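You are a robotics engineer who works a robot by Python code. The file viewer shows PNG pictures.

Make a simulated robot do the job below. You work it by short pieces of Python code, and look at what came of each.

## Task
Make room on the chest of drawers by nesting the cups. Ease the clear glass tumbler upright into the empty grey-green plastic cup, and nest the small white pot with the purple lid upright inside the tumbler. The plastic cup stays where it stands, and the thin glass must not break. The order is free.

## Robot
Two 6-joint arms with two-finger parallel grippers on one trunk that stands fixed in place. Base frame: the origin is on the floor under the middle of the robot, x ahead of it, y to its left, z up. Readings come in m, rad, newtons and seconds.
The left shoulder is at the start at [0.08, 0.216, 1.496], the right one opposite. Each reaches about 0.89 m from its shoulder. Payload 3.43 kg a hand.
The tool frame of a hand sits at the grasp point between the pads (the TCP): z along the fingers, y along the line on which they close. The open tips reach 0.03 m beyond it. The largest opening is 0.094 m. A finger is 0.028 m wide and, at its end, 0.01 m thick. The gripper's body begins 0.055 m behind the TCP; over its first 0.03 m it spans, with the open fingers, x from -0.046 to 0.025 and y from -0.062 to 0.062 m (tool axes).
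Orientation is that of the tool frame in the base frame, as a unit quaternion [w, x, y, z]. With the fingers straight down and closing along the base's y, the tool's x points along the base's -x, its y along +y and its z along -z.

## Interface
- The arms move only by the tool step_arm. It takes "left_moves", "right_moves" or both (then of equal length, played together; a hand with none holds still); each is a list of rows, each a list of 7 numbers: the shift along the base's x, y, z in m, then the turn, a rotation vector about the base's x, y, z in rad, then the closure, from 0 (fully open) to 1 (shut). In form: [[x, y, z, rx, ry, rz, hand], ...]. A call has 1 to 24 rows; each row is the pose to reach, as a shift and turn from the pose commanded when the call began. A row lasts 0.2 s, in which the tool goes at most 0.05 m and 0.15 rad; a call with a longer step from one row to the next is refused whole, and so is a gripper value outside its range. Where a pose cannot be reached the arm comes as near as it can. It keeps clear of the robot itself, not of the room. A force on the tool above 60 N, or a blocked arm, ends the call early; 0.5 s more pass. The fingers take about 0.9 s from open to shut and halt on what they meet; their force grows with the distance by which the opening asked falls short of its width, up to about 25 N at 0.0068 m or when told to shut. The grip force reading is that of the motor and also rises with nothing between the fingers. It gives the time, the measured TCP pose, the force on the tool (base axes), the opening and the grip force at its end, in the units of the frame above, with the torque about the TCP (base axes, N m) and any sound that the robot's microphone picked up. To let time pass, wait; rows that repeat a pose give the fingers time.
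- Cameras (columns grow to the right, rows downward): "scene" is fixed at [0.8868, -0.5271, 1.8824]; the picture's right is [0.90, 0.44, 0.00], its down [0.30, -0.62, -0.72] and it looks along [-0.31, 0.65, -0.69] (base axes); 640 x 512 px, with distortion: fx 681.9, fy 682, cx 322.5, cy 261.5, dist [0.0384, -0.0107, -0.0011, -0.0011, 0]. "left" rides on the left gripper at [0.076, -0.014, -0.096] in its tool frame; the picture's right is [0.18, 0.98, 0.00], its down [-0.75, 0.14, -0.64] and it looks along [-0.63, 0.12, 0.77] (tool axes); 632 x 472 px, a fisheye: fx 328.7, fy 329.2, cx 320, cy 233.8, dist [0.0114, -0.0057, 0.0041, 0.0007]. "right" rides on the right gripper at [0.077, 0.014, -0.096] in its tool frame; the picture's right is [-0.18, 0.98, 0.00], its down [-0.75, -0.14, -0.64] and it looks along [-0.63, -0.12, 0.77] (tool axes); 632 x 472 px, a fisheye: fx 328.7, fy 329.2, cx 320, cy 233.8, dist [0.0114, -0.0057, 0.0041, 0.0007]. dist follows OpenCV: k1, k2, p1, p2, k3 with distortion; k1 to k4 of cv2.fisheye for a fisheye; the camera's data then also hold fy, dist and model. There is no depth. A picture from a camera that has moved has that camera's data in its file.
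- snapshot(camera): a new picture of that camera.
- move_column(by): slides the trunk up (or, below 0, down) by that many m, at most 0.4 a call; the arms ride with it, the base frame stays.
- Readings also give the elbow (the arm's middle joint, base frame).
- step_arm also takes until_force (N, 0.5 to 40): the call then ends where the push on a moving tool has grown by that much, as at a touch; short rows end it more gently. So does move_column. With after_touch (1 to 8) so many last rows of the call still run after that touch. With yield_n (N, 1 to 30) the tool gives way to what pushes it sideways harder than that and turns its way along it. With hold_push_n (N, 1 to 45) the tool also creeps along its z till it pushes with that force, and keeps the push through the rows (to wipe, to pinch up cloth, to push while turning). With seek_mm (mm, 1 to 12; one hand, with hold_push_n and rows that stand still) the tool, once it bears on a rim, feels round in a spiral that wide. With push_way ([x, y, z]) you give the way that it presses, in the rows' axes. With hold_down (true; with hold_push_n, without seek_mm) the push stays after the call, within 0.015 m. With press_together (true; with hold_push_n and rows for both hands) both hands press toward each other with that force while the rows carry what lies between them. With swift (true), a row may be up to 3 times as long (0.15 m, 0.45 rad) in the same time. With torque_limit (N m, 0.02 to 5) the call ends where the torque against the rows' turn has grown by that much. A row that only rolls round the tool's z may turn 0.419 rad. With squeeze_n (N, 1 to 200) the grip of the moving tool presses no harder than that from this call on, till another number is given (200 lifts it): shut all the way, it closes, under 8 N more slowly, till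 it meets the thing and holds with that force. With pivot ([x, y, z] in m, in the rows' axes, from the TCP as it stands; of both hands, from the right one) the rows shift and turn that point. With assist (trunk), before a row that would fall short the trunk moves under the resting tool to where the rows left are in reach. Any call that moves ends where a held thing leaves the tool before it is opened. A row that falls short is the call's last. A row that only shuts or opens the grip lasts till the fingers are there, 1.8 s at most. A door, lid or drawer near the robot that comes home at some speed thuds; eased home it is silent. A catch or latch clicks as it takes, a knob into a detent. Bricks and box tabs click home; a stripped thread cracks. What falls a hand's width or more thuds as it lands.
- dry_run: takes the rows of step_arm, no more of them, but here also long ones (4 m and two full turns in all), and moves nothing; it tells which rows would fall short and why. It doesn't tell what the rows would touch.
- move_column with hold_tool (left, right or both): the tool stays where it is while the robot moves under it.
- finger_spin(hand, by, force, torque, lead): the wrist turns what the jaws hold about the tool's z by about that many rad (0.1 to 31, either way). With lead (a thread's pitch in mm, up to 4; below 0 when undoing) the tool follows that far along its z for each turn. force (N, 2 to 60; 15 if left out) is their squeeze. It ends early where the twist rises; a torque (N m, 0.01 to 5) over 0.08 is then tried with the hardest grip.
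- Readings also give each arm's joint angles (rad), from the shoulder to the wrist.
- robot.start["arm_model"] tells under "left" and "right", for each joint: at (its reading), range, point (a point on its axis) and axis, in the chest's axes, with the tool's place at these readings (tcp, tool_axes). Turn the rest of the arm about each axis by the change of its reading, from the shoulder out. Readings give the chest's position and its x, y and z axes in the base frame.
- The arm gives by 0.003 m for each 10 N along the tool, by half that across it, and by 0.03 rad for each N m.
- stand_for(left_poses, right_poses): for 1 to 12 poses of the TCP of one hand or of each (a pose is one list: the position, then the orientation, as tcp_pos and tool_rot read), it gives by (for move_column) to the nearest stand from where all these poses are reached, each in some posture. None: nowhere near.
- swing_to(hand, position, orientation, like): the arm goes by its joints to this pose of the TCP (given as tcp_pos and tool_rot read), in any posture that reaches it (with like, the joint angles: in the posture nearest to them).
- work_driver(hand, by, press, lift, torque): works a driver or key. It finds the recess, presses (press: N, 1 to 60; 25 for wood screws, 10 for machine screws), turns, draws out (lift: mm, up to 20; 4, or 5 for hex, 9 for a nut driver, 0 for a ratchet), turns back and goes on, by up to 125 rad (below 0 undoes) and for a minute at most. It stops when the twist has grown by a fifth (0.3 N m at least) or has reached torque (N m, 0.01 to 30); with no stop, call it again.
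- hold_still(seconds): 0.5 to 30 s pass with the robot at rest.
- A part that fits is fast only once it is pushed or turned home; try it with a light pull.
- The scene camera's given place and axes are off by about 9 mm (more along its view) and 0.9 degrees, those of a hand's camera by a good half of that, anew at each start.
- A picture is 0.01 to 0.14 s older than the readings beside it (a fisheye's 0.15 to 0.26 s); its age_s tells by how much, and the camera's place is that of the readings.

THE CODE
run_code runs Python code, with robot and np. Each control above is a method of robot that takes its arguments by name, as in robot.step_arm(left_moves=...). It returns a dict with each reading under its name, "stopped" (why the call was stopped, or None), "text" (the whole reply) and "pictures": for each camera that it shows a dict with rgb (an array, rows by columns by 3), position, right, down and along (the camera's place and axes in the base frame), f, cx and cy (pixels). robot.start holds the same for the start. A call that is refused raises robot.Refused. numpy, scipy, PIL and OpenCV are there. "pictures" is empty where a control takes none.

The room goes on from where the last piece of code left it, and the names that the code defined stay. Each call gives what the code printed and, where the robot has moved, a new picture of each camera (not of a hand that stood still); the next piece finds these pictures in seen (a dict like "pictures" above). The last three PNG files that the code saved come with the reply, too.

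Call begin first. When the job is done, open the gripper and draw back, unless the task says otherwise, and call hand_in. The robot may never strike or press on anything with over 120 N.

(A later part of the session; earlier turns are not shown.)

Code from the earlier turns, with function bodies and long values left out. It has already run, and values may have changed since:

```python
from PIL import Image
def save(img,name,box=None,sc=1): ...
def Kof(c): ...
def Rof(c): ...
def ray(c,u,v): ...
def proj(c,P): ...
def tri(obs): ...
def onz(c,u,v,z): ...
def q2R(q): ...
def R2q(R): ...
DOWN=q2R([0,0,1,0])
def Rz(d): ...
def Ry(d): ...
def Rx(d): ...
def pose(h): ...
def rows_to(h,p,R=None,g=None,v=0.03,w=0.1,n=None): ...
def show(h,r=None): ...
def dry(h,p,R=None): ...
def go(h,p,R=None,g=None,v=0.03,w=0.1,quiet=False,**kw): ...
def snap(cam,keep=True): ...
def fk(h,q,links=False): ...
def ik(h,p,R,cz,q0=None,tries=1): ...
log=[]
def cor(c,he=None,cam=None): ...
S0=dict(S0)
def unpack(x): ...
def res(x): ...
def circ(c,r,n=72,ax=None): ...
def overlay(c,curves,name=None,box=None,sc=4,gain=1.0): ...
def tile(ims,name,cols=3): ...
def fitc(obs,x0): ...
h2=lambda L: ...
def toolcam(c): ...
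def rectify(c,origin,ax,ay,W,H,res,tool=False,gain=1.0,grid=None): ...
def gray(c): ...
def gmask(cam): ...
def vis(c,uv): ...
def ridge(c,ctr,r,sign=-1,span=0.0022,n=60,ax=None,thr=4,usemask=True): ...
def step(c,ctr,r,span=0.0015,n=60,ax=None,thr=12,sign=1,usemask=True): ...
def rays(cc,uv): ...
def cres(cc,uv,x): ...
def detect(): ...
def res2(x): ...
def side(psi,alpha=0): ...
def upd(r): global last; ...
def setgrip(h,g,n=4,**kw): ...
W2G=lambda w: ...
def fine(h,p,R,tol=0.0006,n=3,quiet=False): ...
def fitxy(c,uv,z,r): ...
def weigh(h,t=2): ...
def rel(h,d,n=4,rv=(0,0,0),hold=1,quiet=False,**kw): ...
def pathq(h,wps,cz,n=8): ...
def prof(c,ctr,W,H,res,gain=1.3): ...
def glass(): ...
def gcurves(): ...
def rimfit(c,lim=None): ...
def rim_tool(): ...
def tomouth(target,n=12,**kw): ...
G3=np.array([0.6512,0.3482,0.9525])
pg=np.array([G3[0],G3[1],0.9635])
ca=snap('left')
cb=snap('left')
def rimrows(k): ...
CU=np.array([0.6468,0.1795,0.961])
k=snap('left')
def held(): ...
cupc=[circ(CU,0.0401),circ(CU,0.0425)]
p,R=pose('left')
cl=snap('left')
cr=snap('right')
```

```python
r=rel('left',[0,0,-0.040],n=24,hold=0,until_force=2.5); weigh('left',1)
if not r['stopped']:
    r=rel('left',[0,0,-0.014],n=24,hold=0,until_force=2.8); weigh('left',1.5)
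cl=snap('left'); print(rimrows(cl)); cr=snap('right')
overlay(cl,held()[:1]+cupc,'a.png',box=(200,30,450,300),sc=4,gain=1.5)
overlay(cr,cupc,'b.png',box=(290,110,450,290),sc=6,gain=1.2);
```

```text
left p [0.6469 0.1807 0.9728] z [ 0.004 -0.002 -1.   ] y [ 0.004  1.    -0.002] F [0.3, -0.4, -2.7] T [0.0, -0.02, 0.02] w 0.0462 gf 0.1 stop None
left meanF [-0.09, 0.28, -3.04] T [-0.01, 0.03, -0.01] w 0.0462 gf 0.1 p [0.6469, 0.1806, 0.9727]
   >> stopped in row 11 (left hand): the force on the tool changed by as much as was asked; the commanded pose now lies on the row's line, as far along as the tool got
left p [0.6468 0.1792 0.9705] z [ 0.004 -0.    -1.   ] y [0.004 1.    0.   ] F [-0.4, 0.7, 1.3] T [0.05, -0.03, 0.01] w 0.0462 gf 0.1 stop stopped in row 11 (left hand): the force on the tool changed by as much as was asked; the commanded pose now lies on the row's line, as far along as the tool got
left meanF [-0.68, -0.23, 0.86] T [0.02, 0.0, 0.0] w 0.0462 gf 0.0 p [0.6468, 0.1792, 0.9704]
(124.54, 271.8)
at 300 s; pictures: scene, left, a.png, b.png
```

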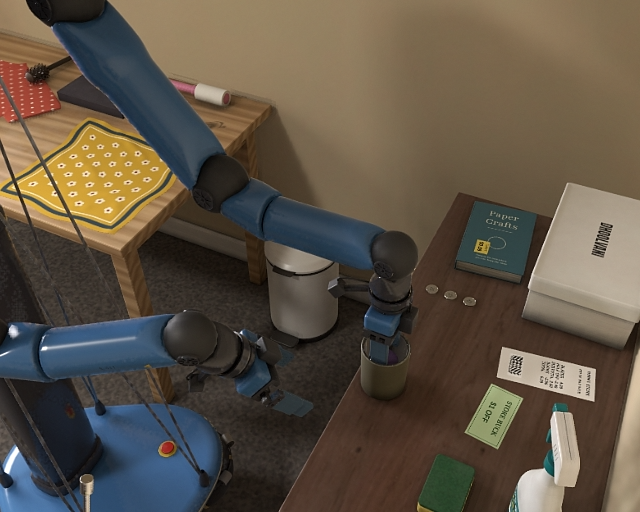

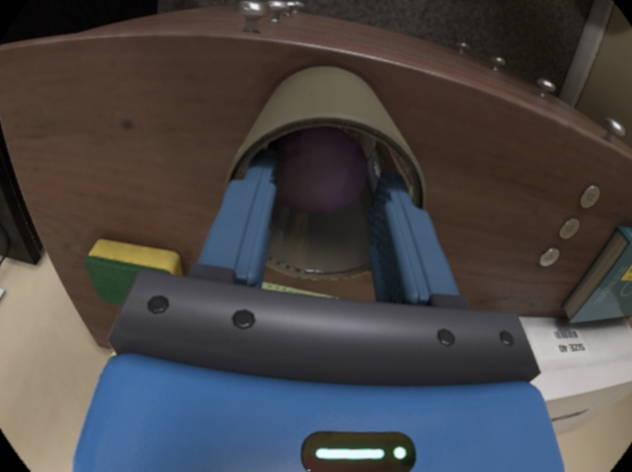

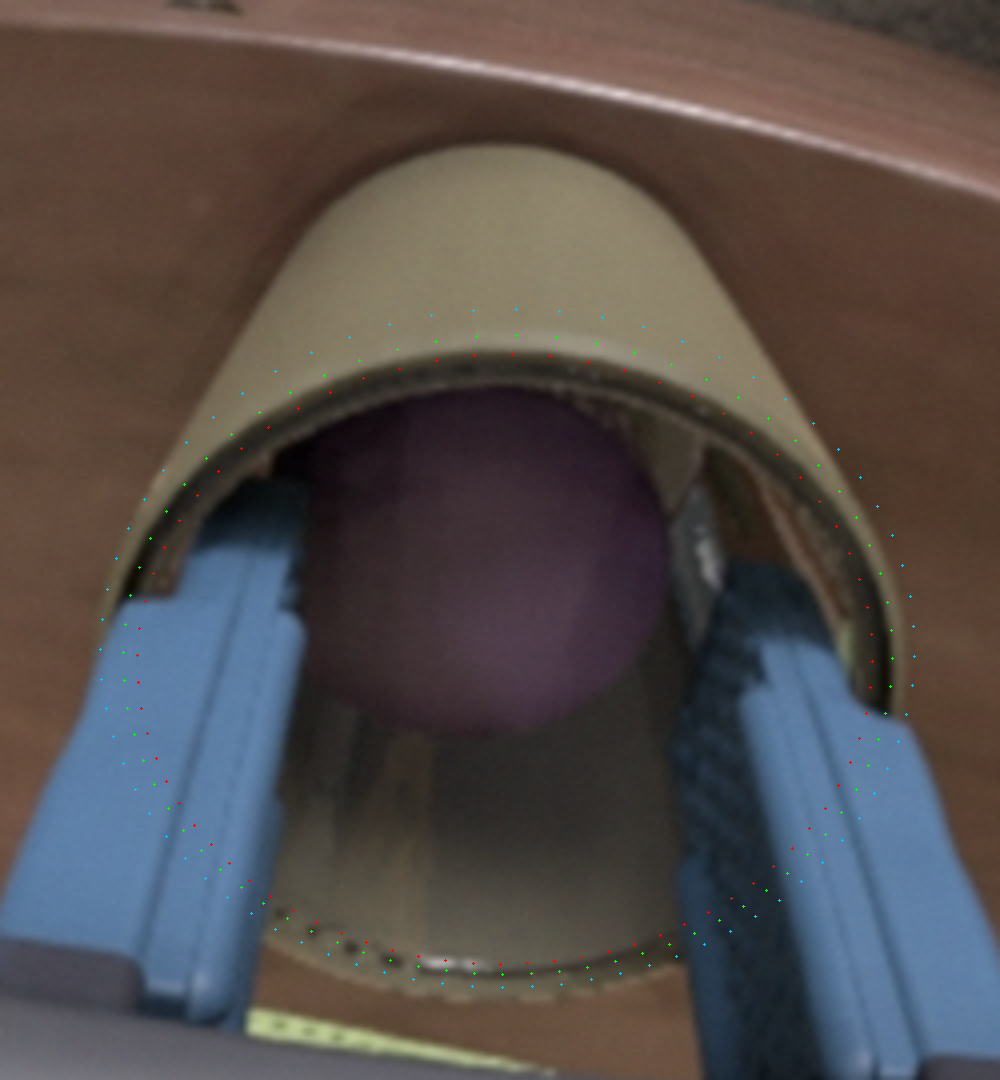

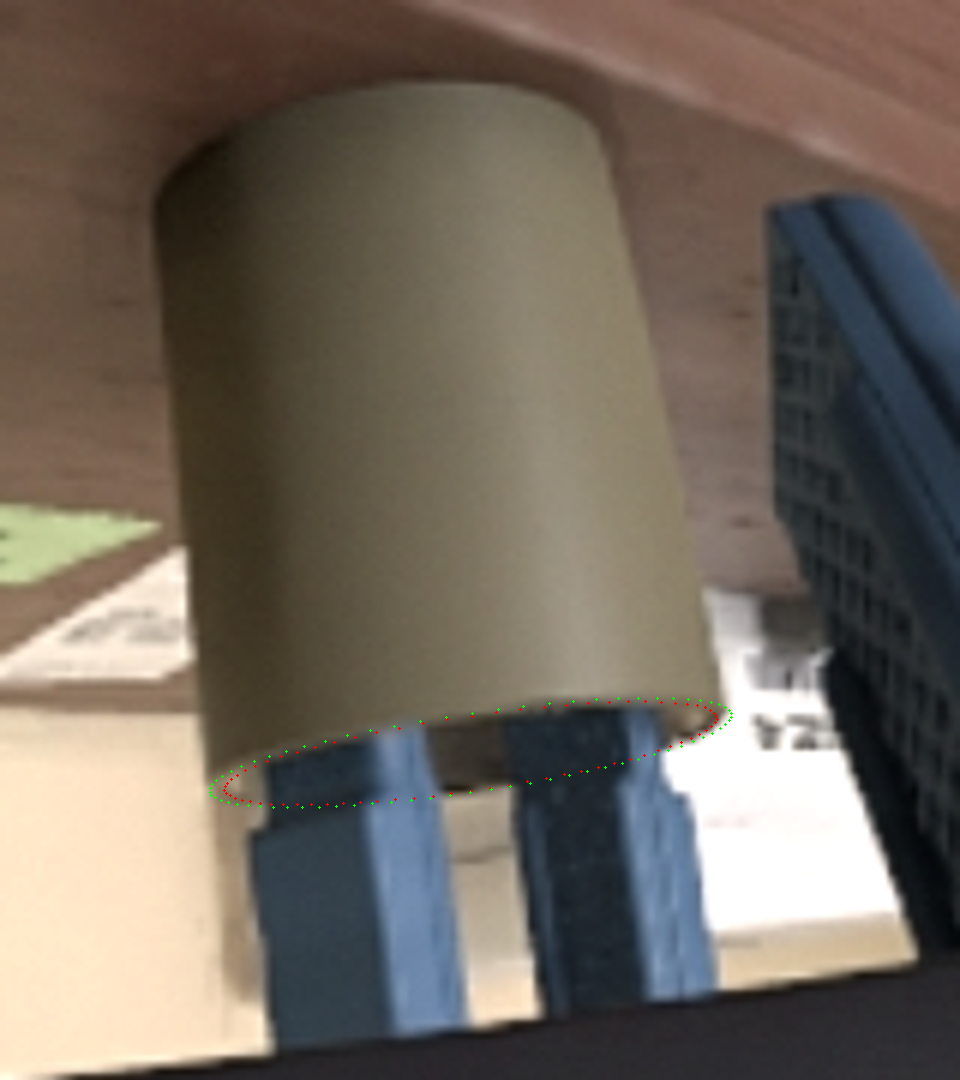

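```python
setgrip('left',W2G(0.030),n=12); weigh('left',1)
rel('left',[0,0,0.03],n=10); weigh('left',1)
rel('left',[0,0,0.03],n=5)
setgrip('left',0,n=6)
c1=snap('left')
go('left',[0.70,0.185,1.05],DOWN,v=0.015); c2=snap('left'); cr=snap('right')
overlay(c1,cupc,'a.png',box=(220,40,430,260),sc=5,gain=2.2)
overlay(c2,[circ(CU,0.0425,8)],'b.png',box=(220,0,430,200),sc=5,gain=2.2)
overlay(cr,cupc,'c.png',box=(290,110,450,290),sc=6,gain=1.2);
```

```text
left cmd 0.6809 nominal w 0.03 w 0.03 gf 0.1 F [0.01, -0.03, -0.03] None
left meanF [0.08, -0.12, 0.13] T [-0.03, 0.02, 0.02] w 0.03 gf 0.1 p [0.6466, 0.1794, 0.9706]
left p [0.6462 0.1795 0.9987] z [ 0.006 -0.008 -1.   ] y [ 0.004  1.    -0.008] F [-0.4, -0.2, 0.3] T [0.0, 0.0, -0.01] w 0.03 gf 0.1 stop None
left meanF [-0.23, 0.04, -0.22] T [0.03, -0.02, 0.0] w 0.03 gf 0.0 p [0.6464, 0.1794, 0.9989]
left p [0.6455 0.1786 1.0299] z [ 0.006 -0.008 -1.   ] y [ 0.004  1.    -0.008] F [0.3, -0.3, -0.9] T [0.02, 0.02, 0.02] w 0.03 gf 0.0 stop None
left cmd 0 nominal w 0.094 w 0.094 gf 0.1 F [-0.02, 0.05, 0.08] None
left p [0.7017 0.1855 1.0493] z [-0.004 -0.002 -1.   ] y [-0.006  1.    -0.002] F [-0.7, -0.7, 0.8] T [0.0, -0.02, 0.01] w 0.094 gf 0.1 stop None
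at 315 s; pictures: scene, left, a.png, b.png, c.png
```

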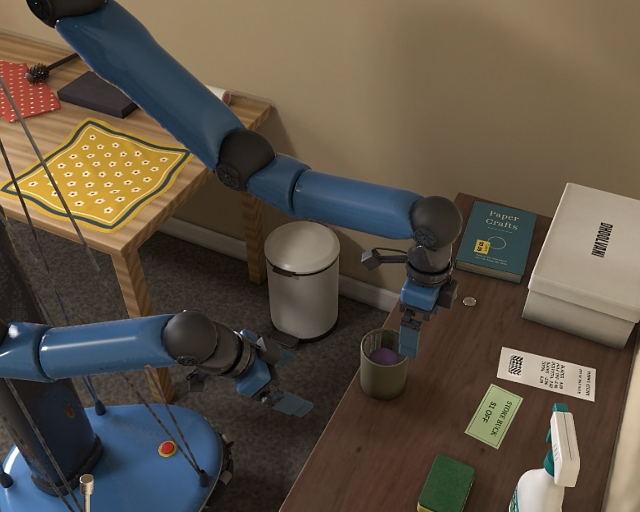

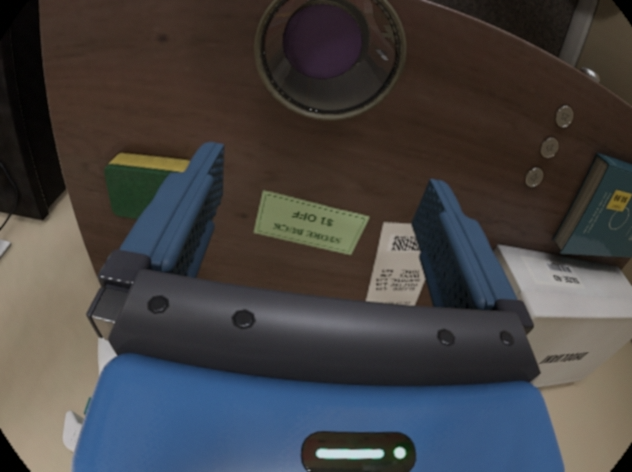

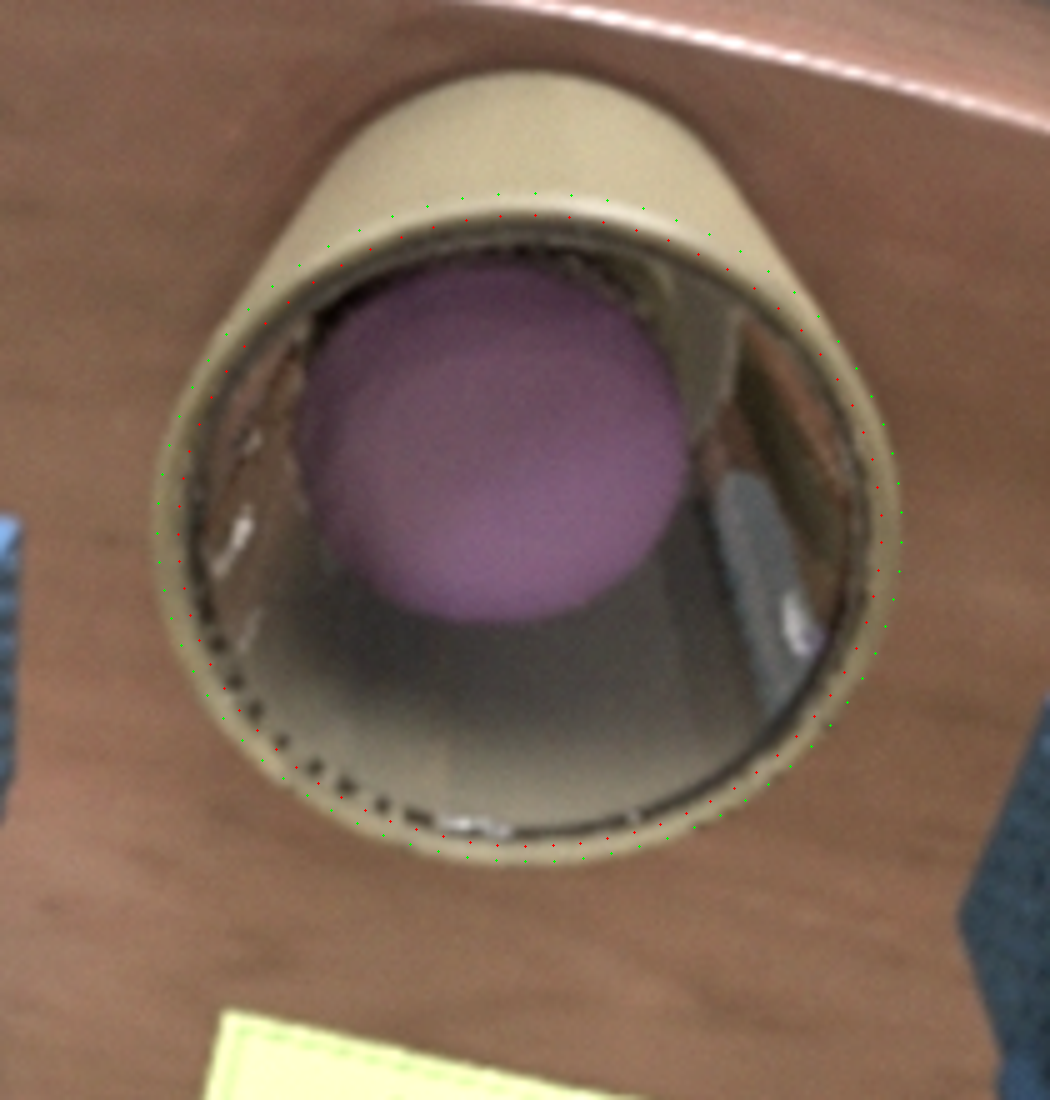

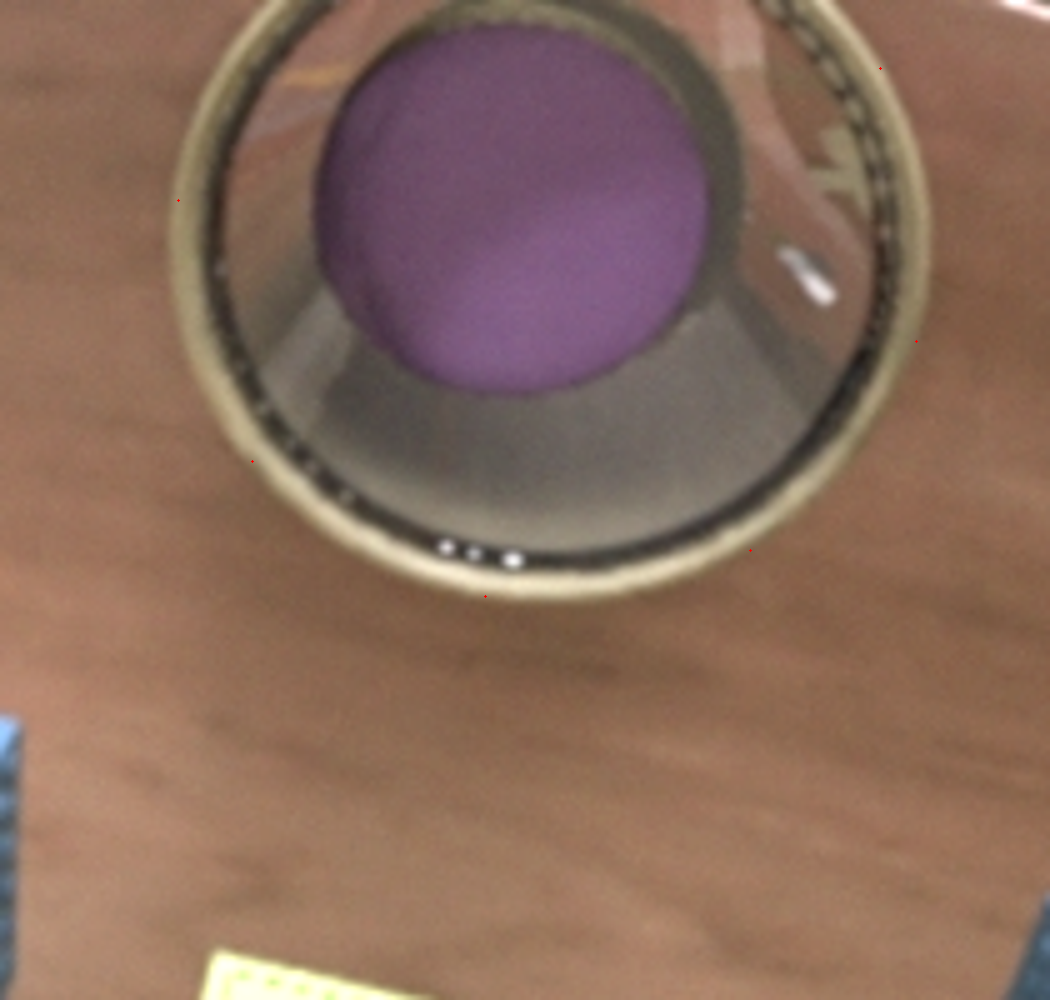

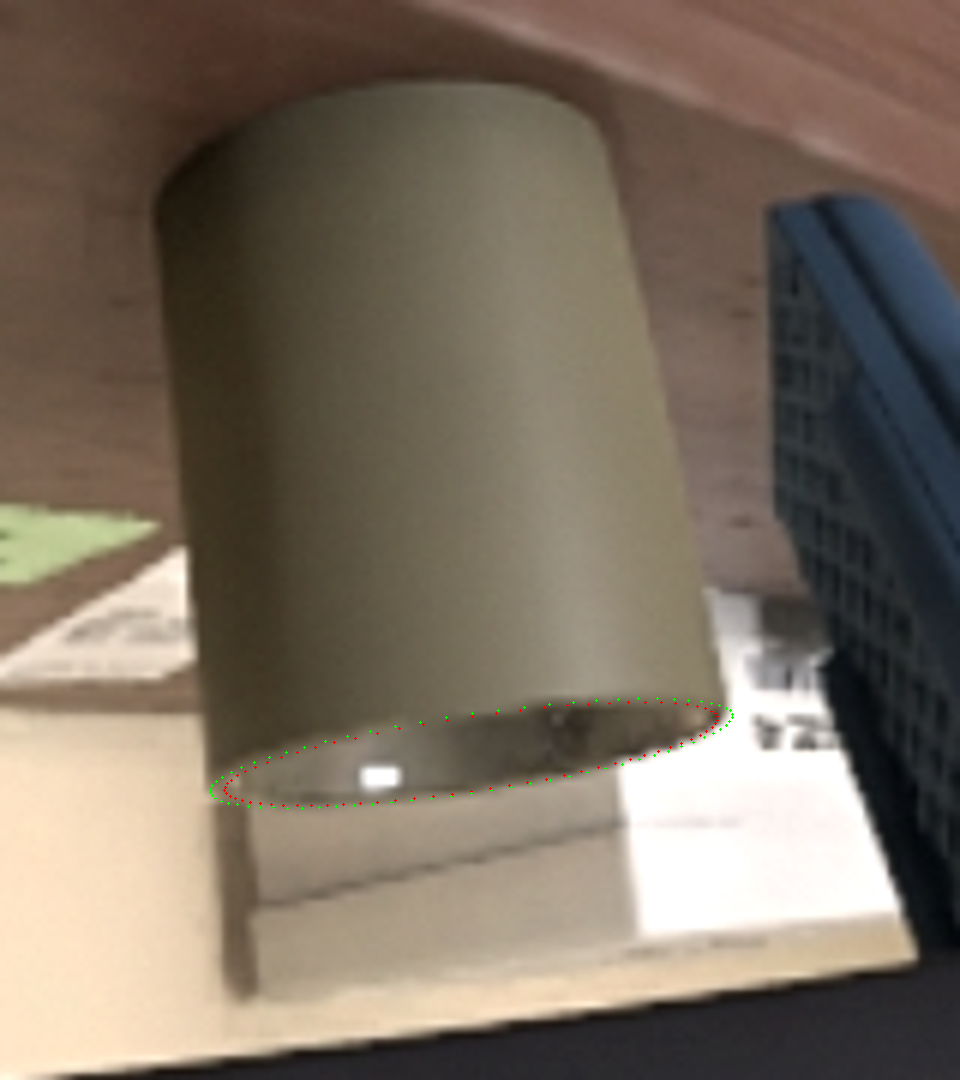

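```python
go('right',[0.48,-0.16,1.05],side(20,55),v=0.025)
go('left',[0.52,0.36,1.07],Ry(-20)*DOWN,v=0.025)
upd(robot.hold_still(seconds=4))
fs=snap('scene',False)
print([l for t in log if t for l in t.split('\n') if 'sound' in l.lower() or 'heard' in l.lower()])
tile([np.array(Image.fromarray(k['rgb']).crop((290,170,640,512)).resize((700,684),Image.LANCZOS)) for k in (S0,fs)],'a.png')
save(np.clip(fs['rgb']*1.5,0,255).astype(np.uint8),'b.png',(335,310,435,410),8)
```

```text
right p [ 0.4797 -0.1595  1.0489] z [ 0.542  0.198 -0.817] y [-0.346  0.938 -0.003] F [-0.5, -0.6, -0.1] T [0.01, 0.01, -0.01] w 0.0935 gf 0.1 stop None
left p [0.5214 0.3613 1.0697] z [ 0.343  0.009 -0.939] y [0.002 1.    0.011] F [0.6, 0.0, -1.2] T [0.0, -0.02, -0.06] w 0.094 gf 0.1 stop None
[]
at 324 s; pictures: scene, right, left, a.png, b.png
```

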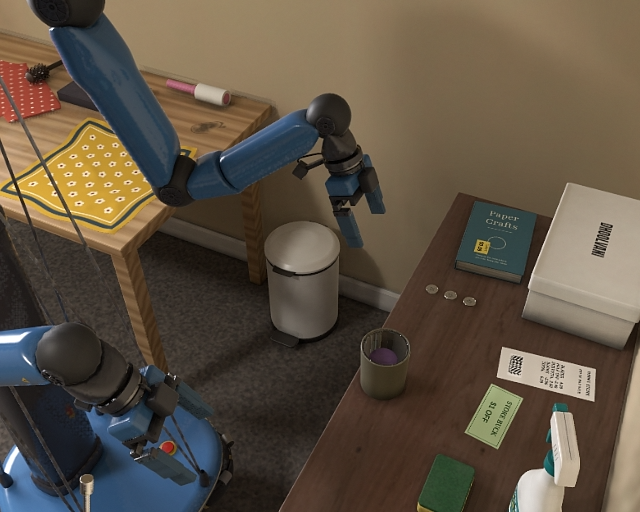

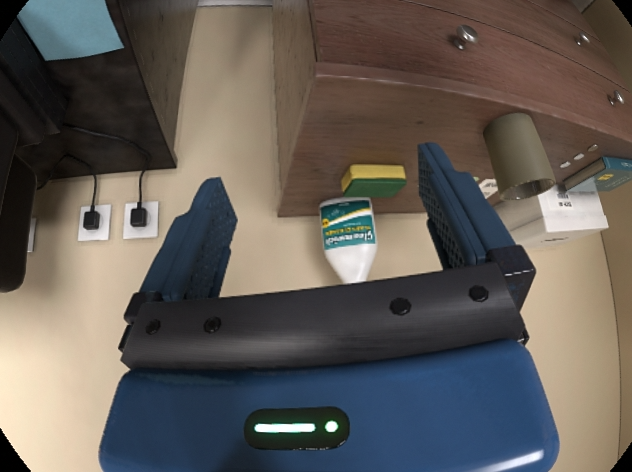

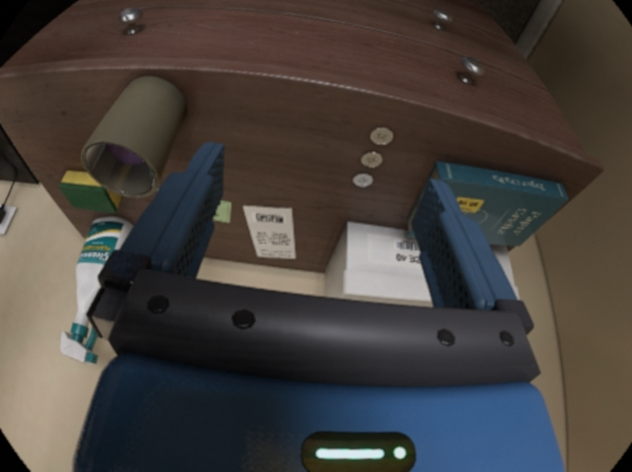

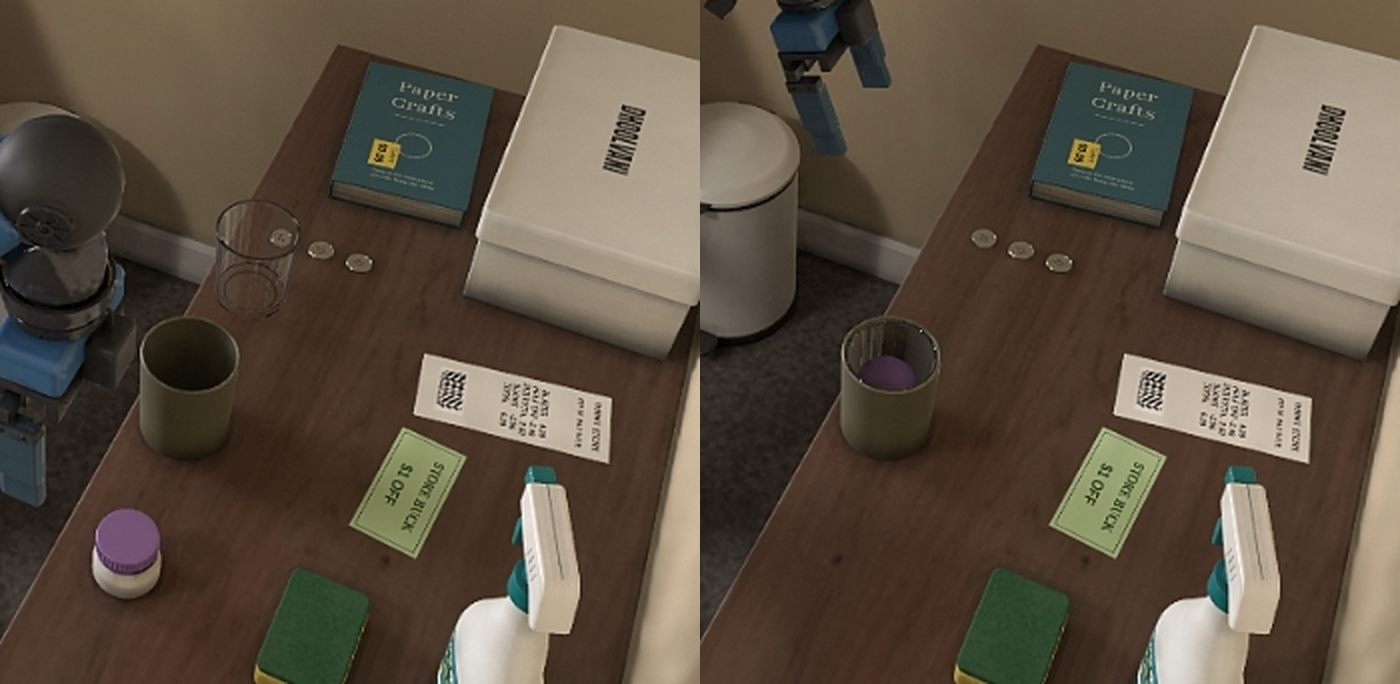

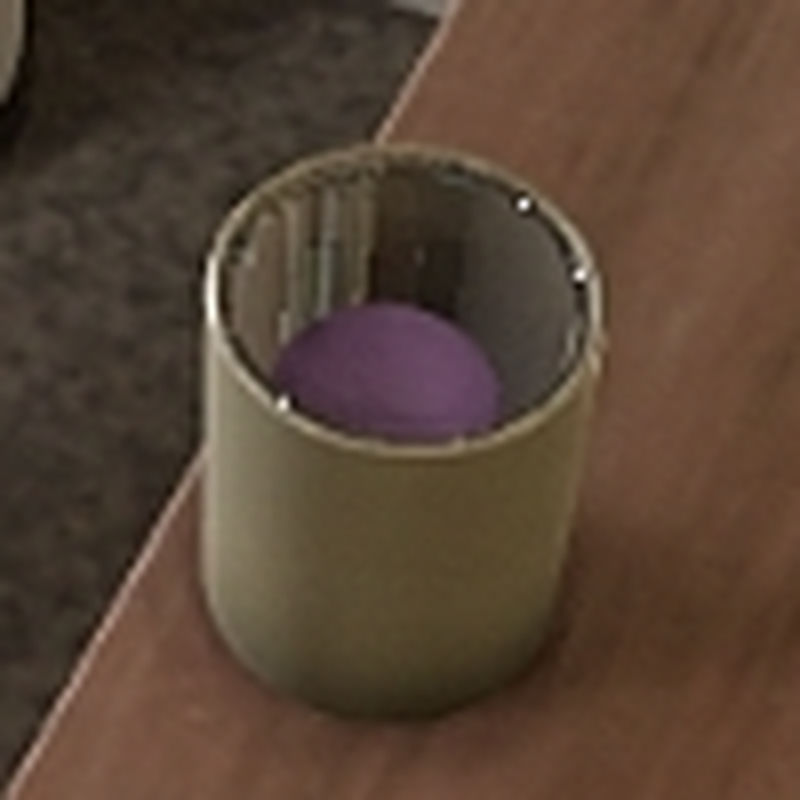

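Request:
hand_in()

```text
Handed in.
```

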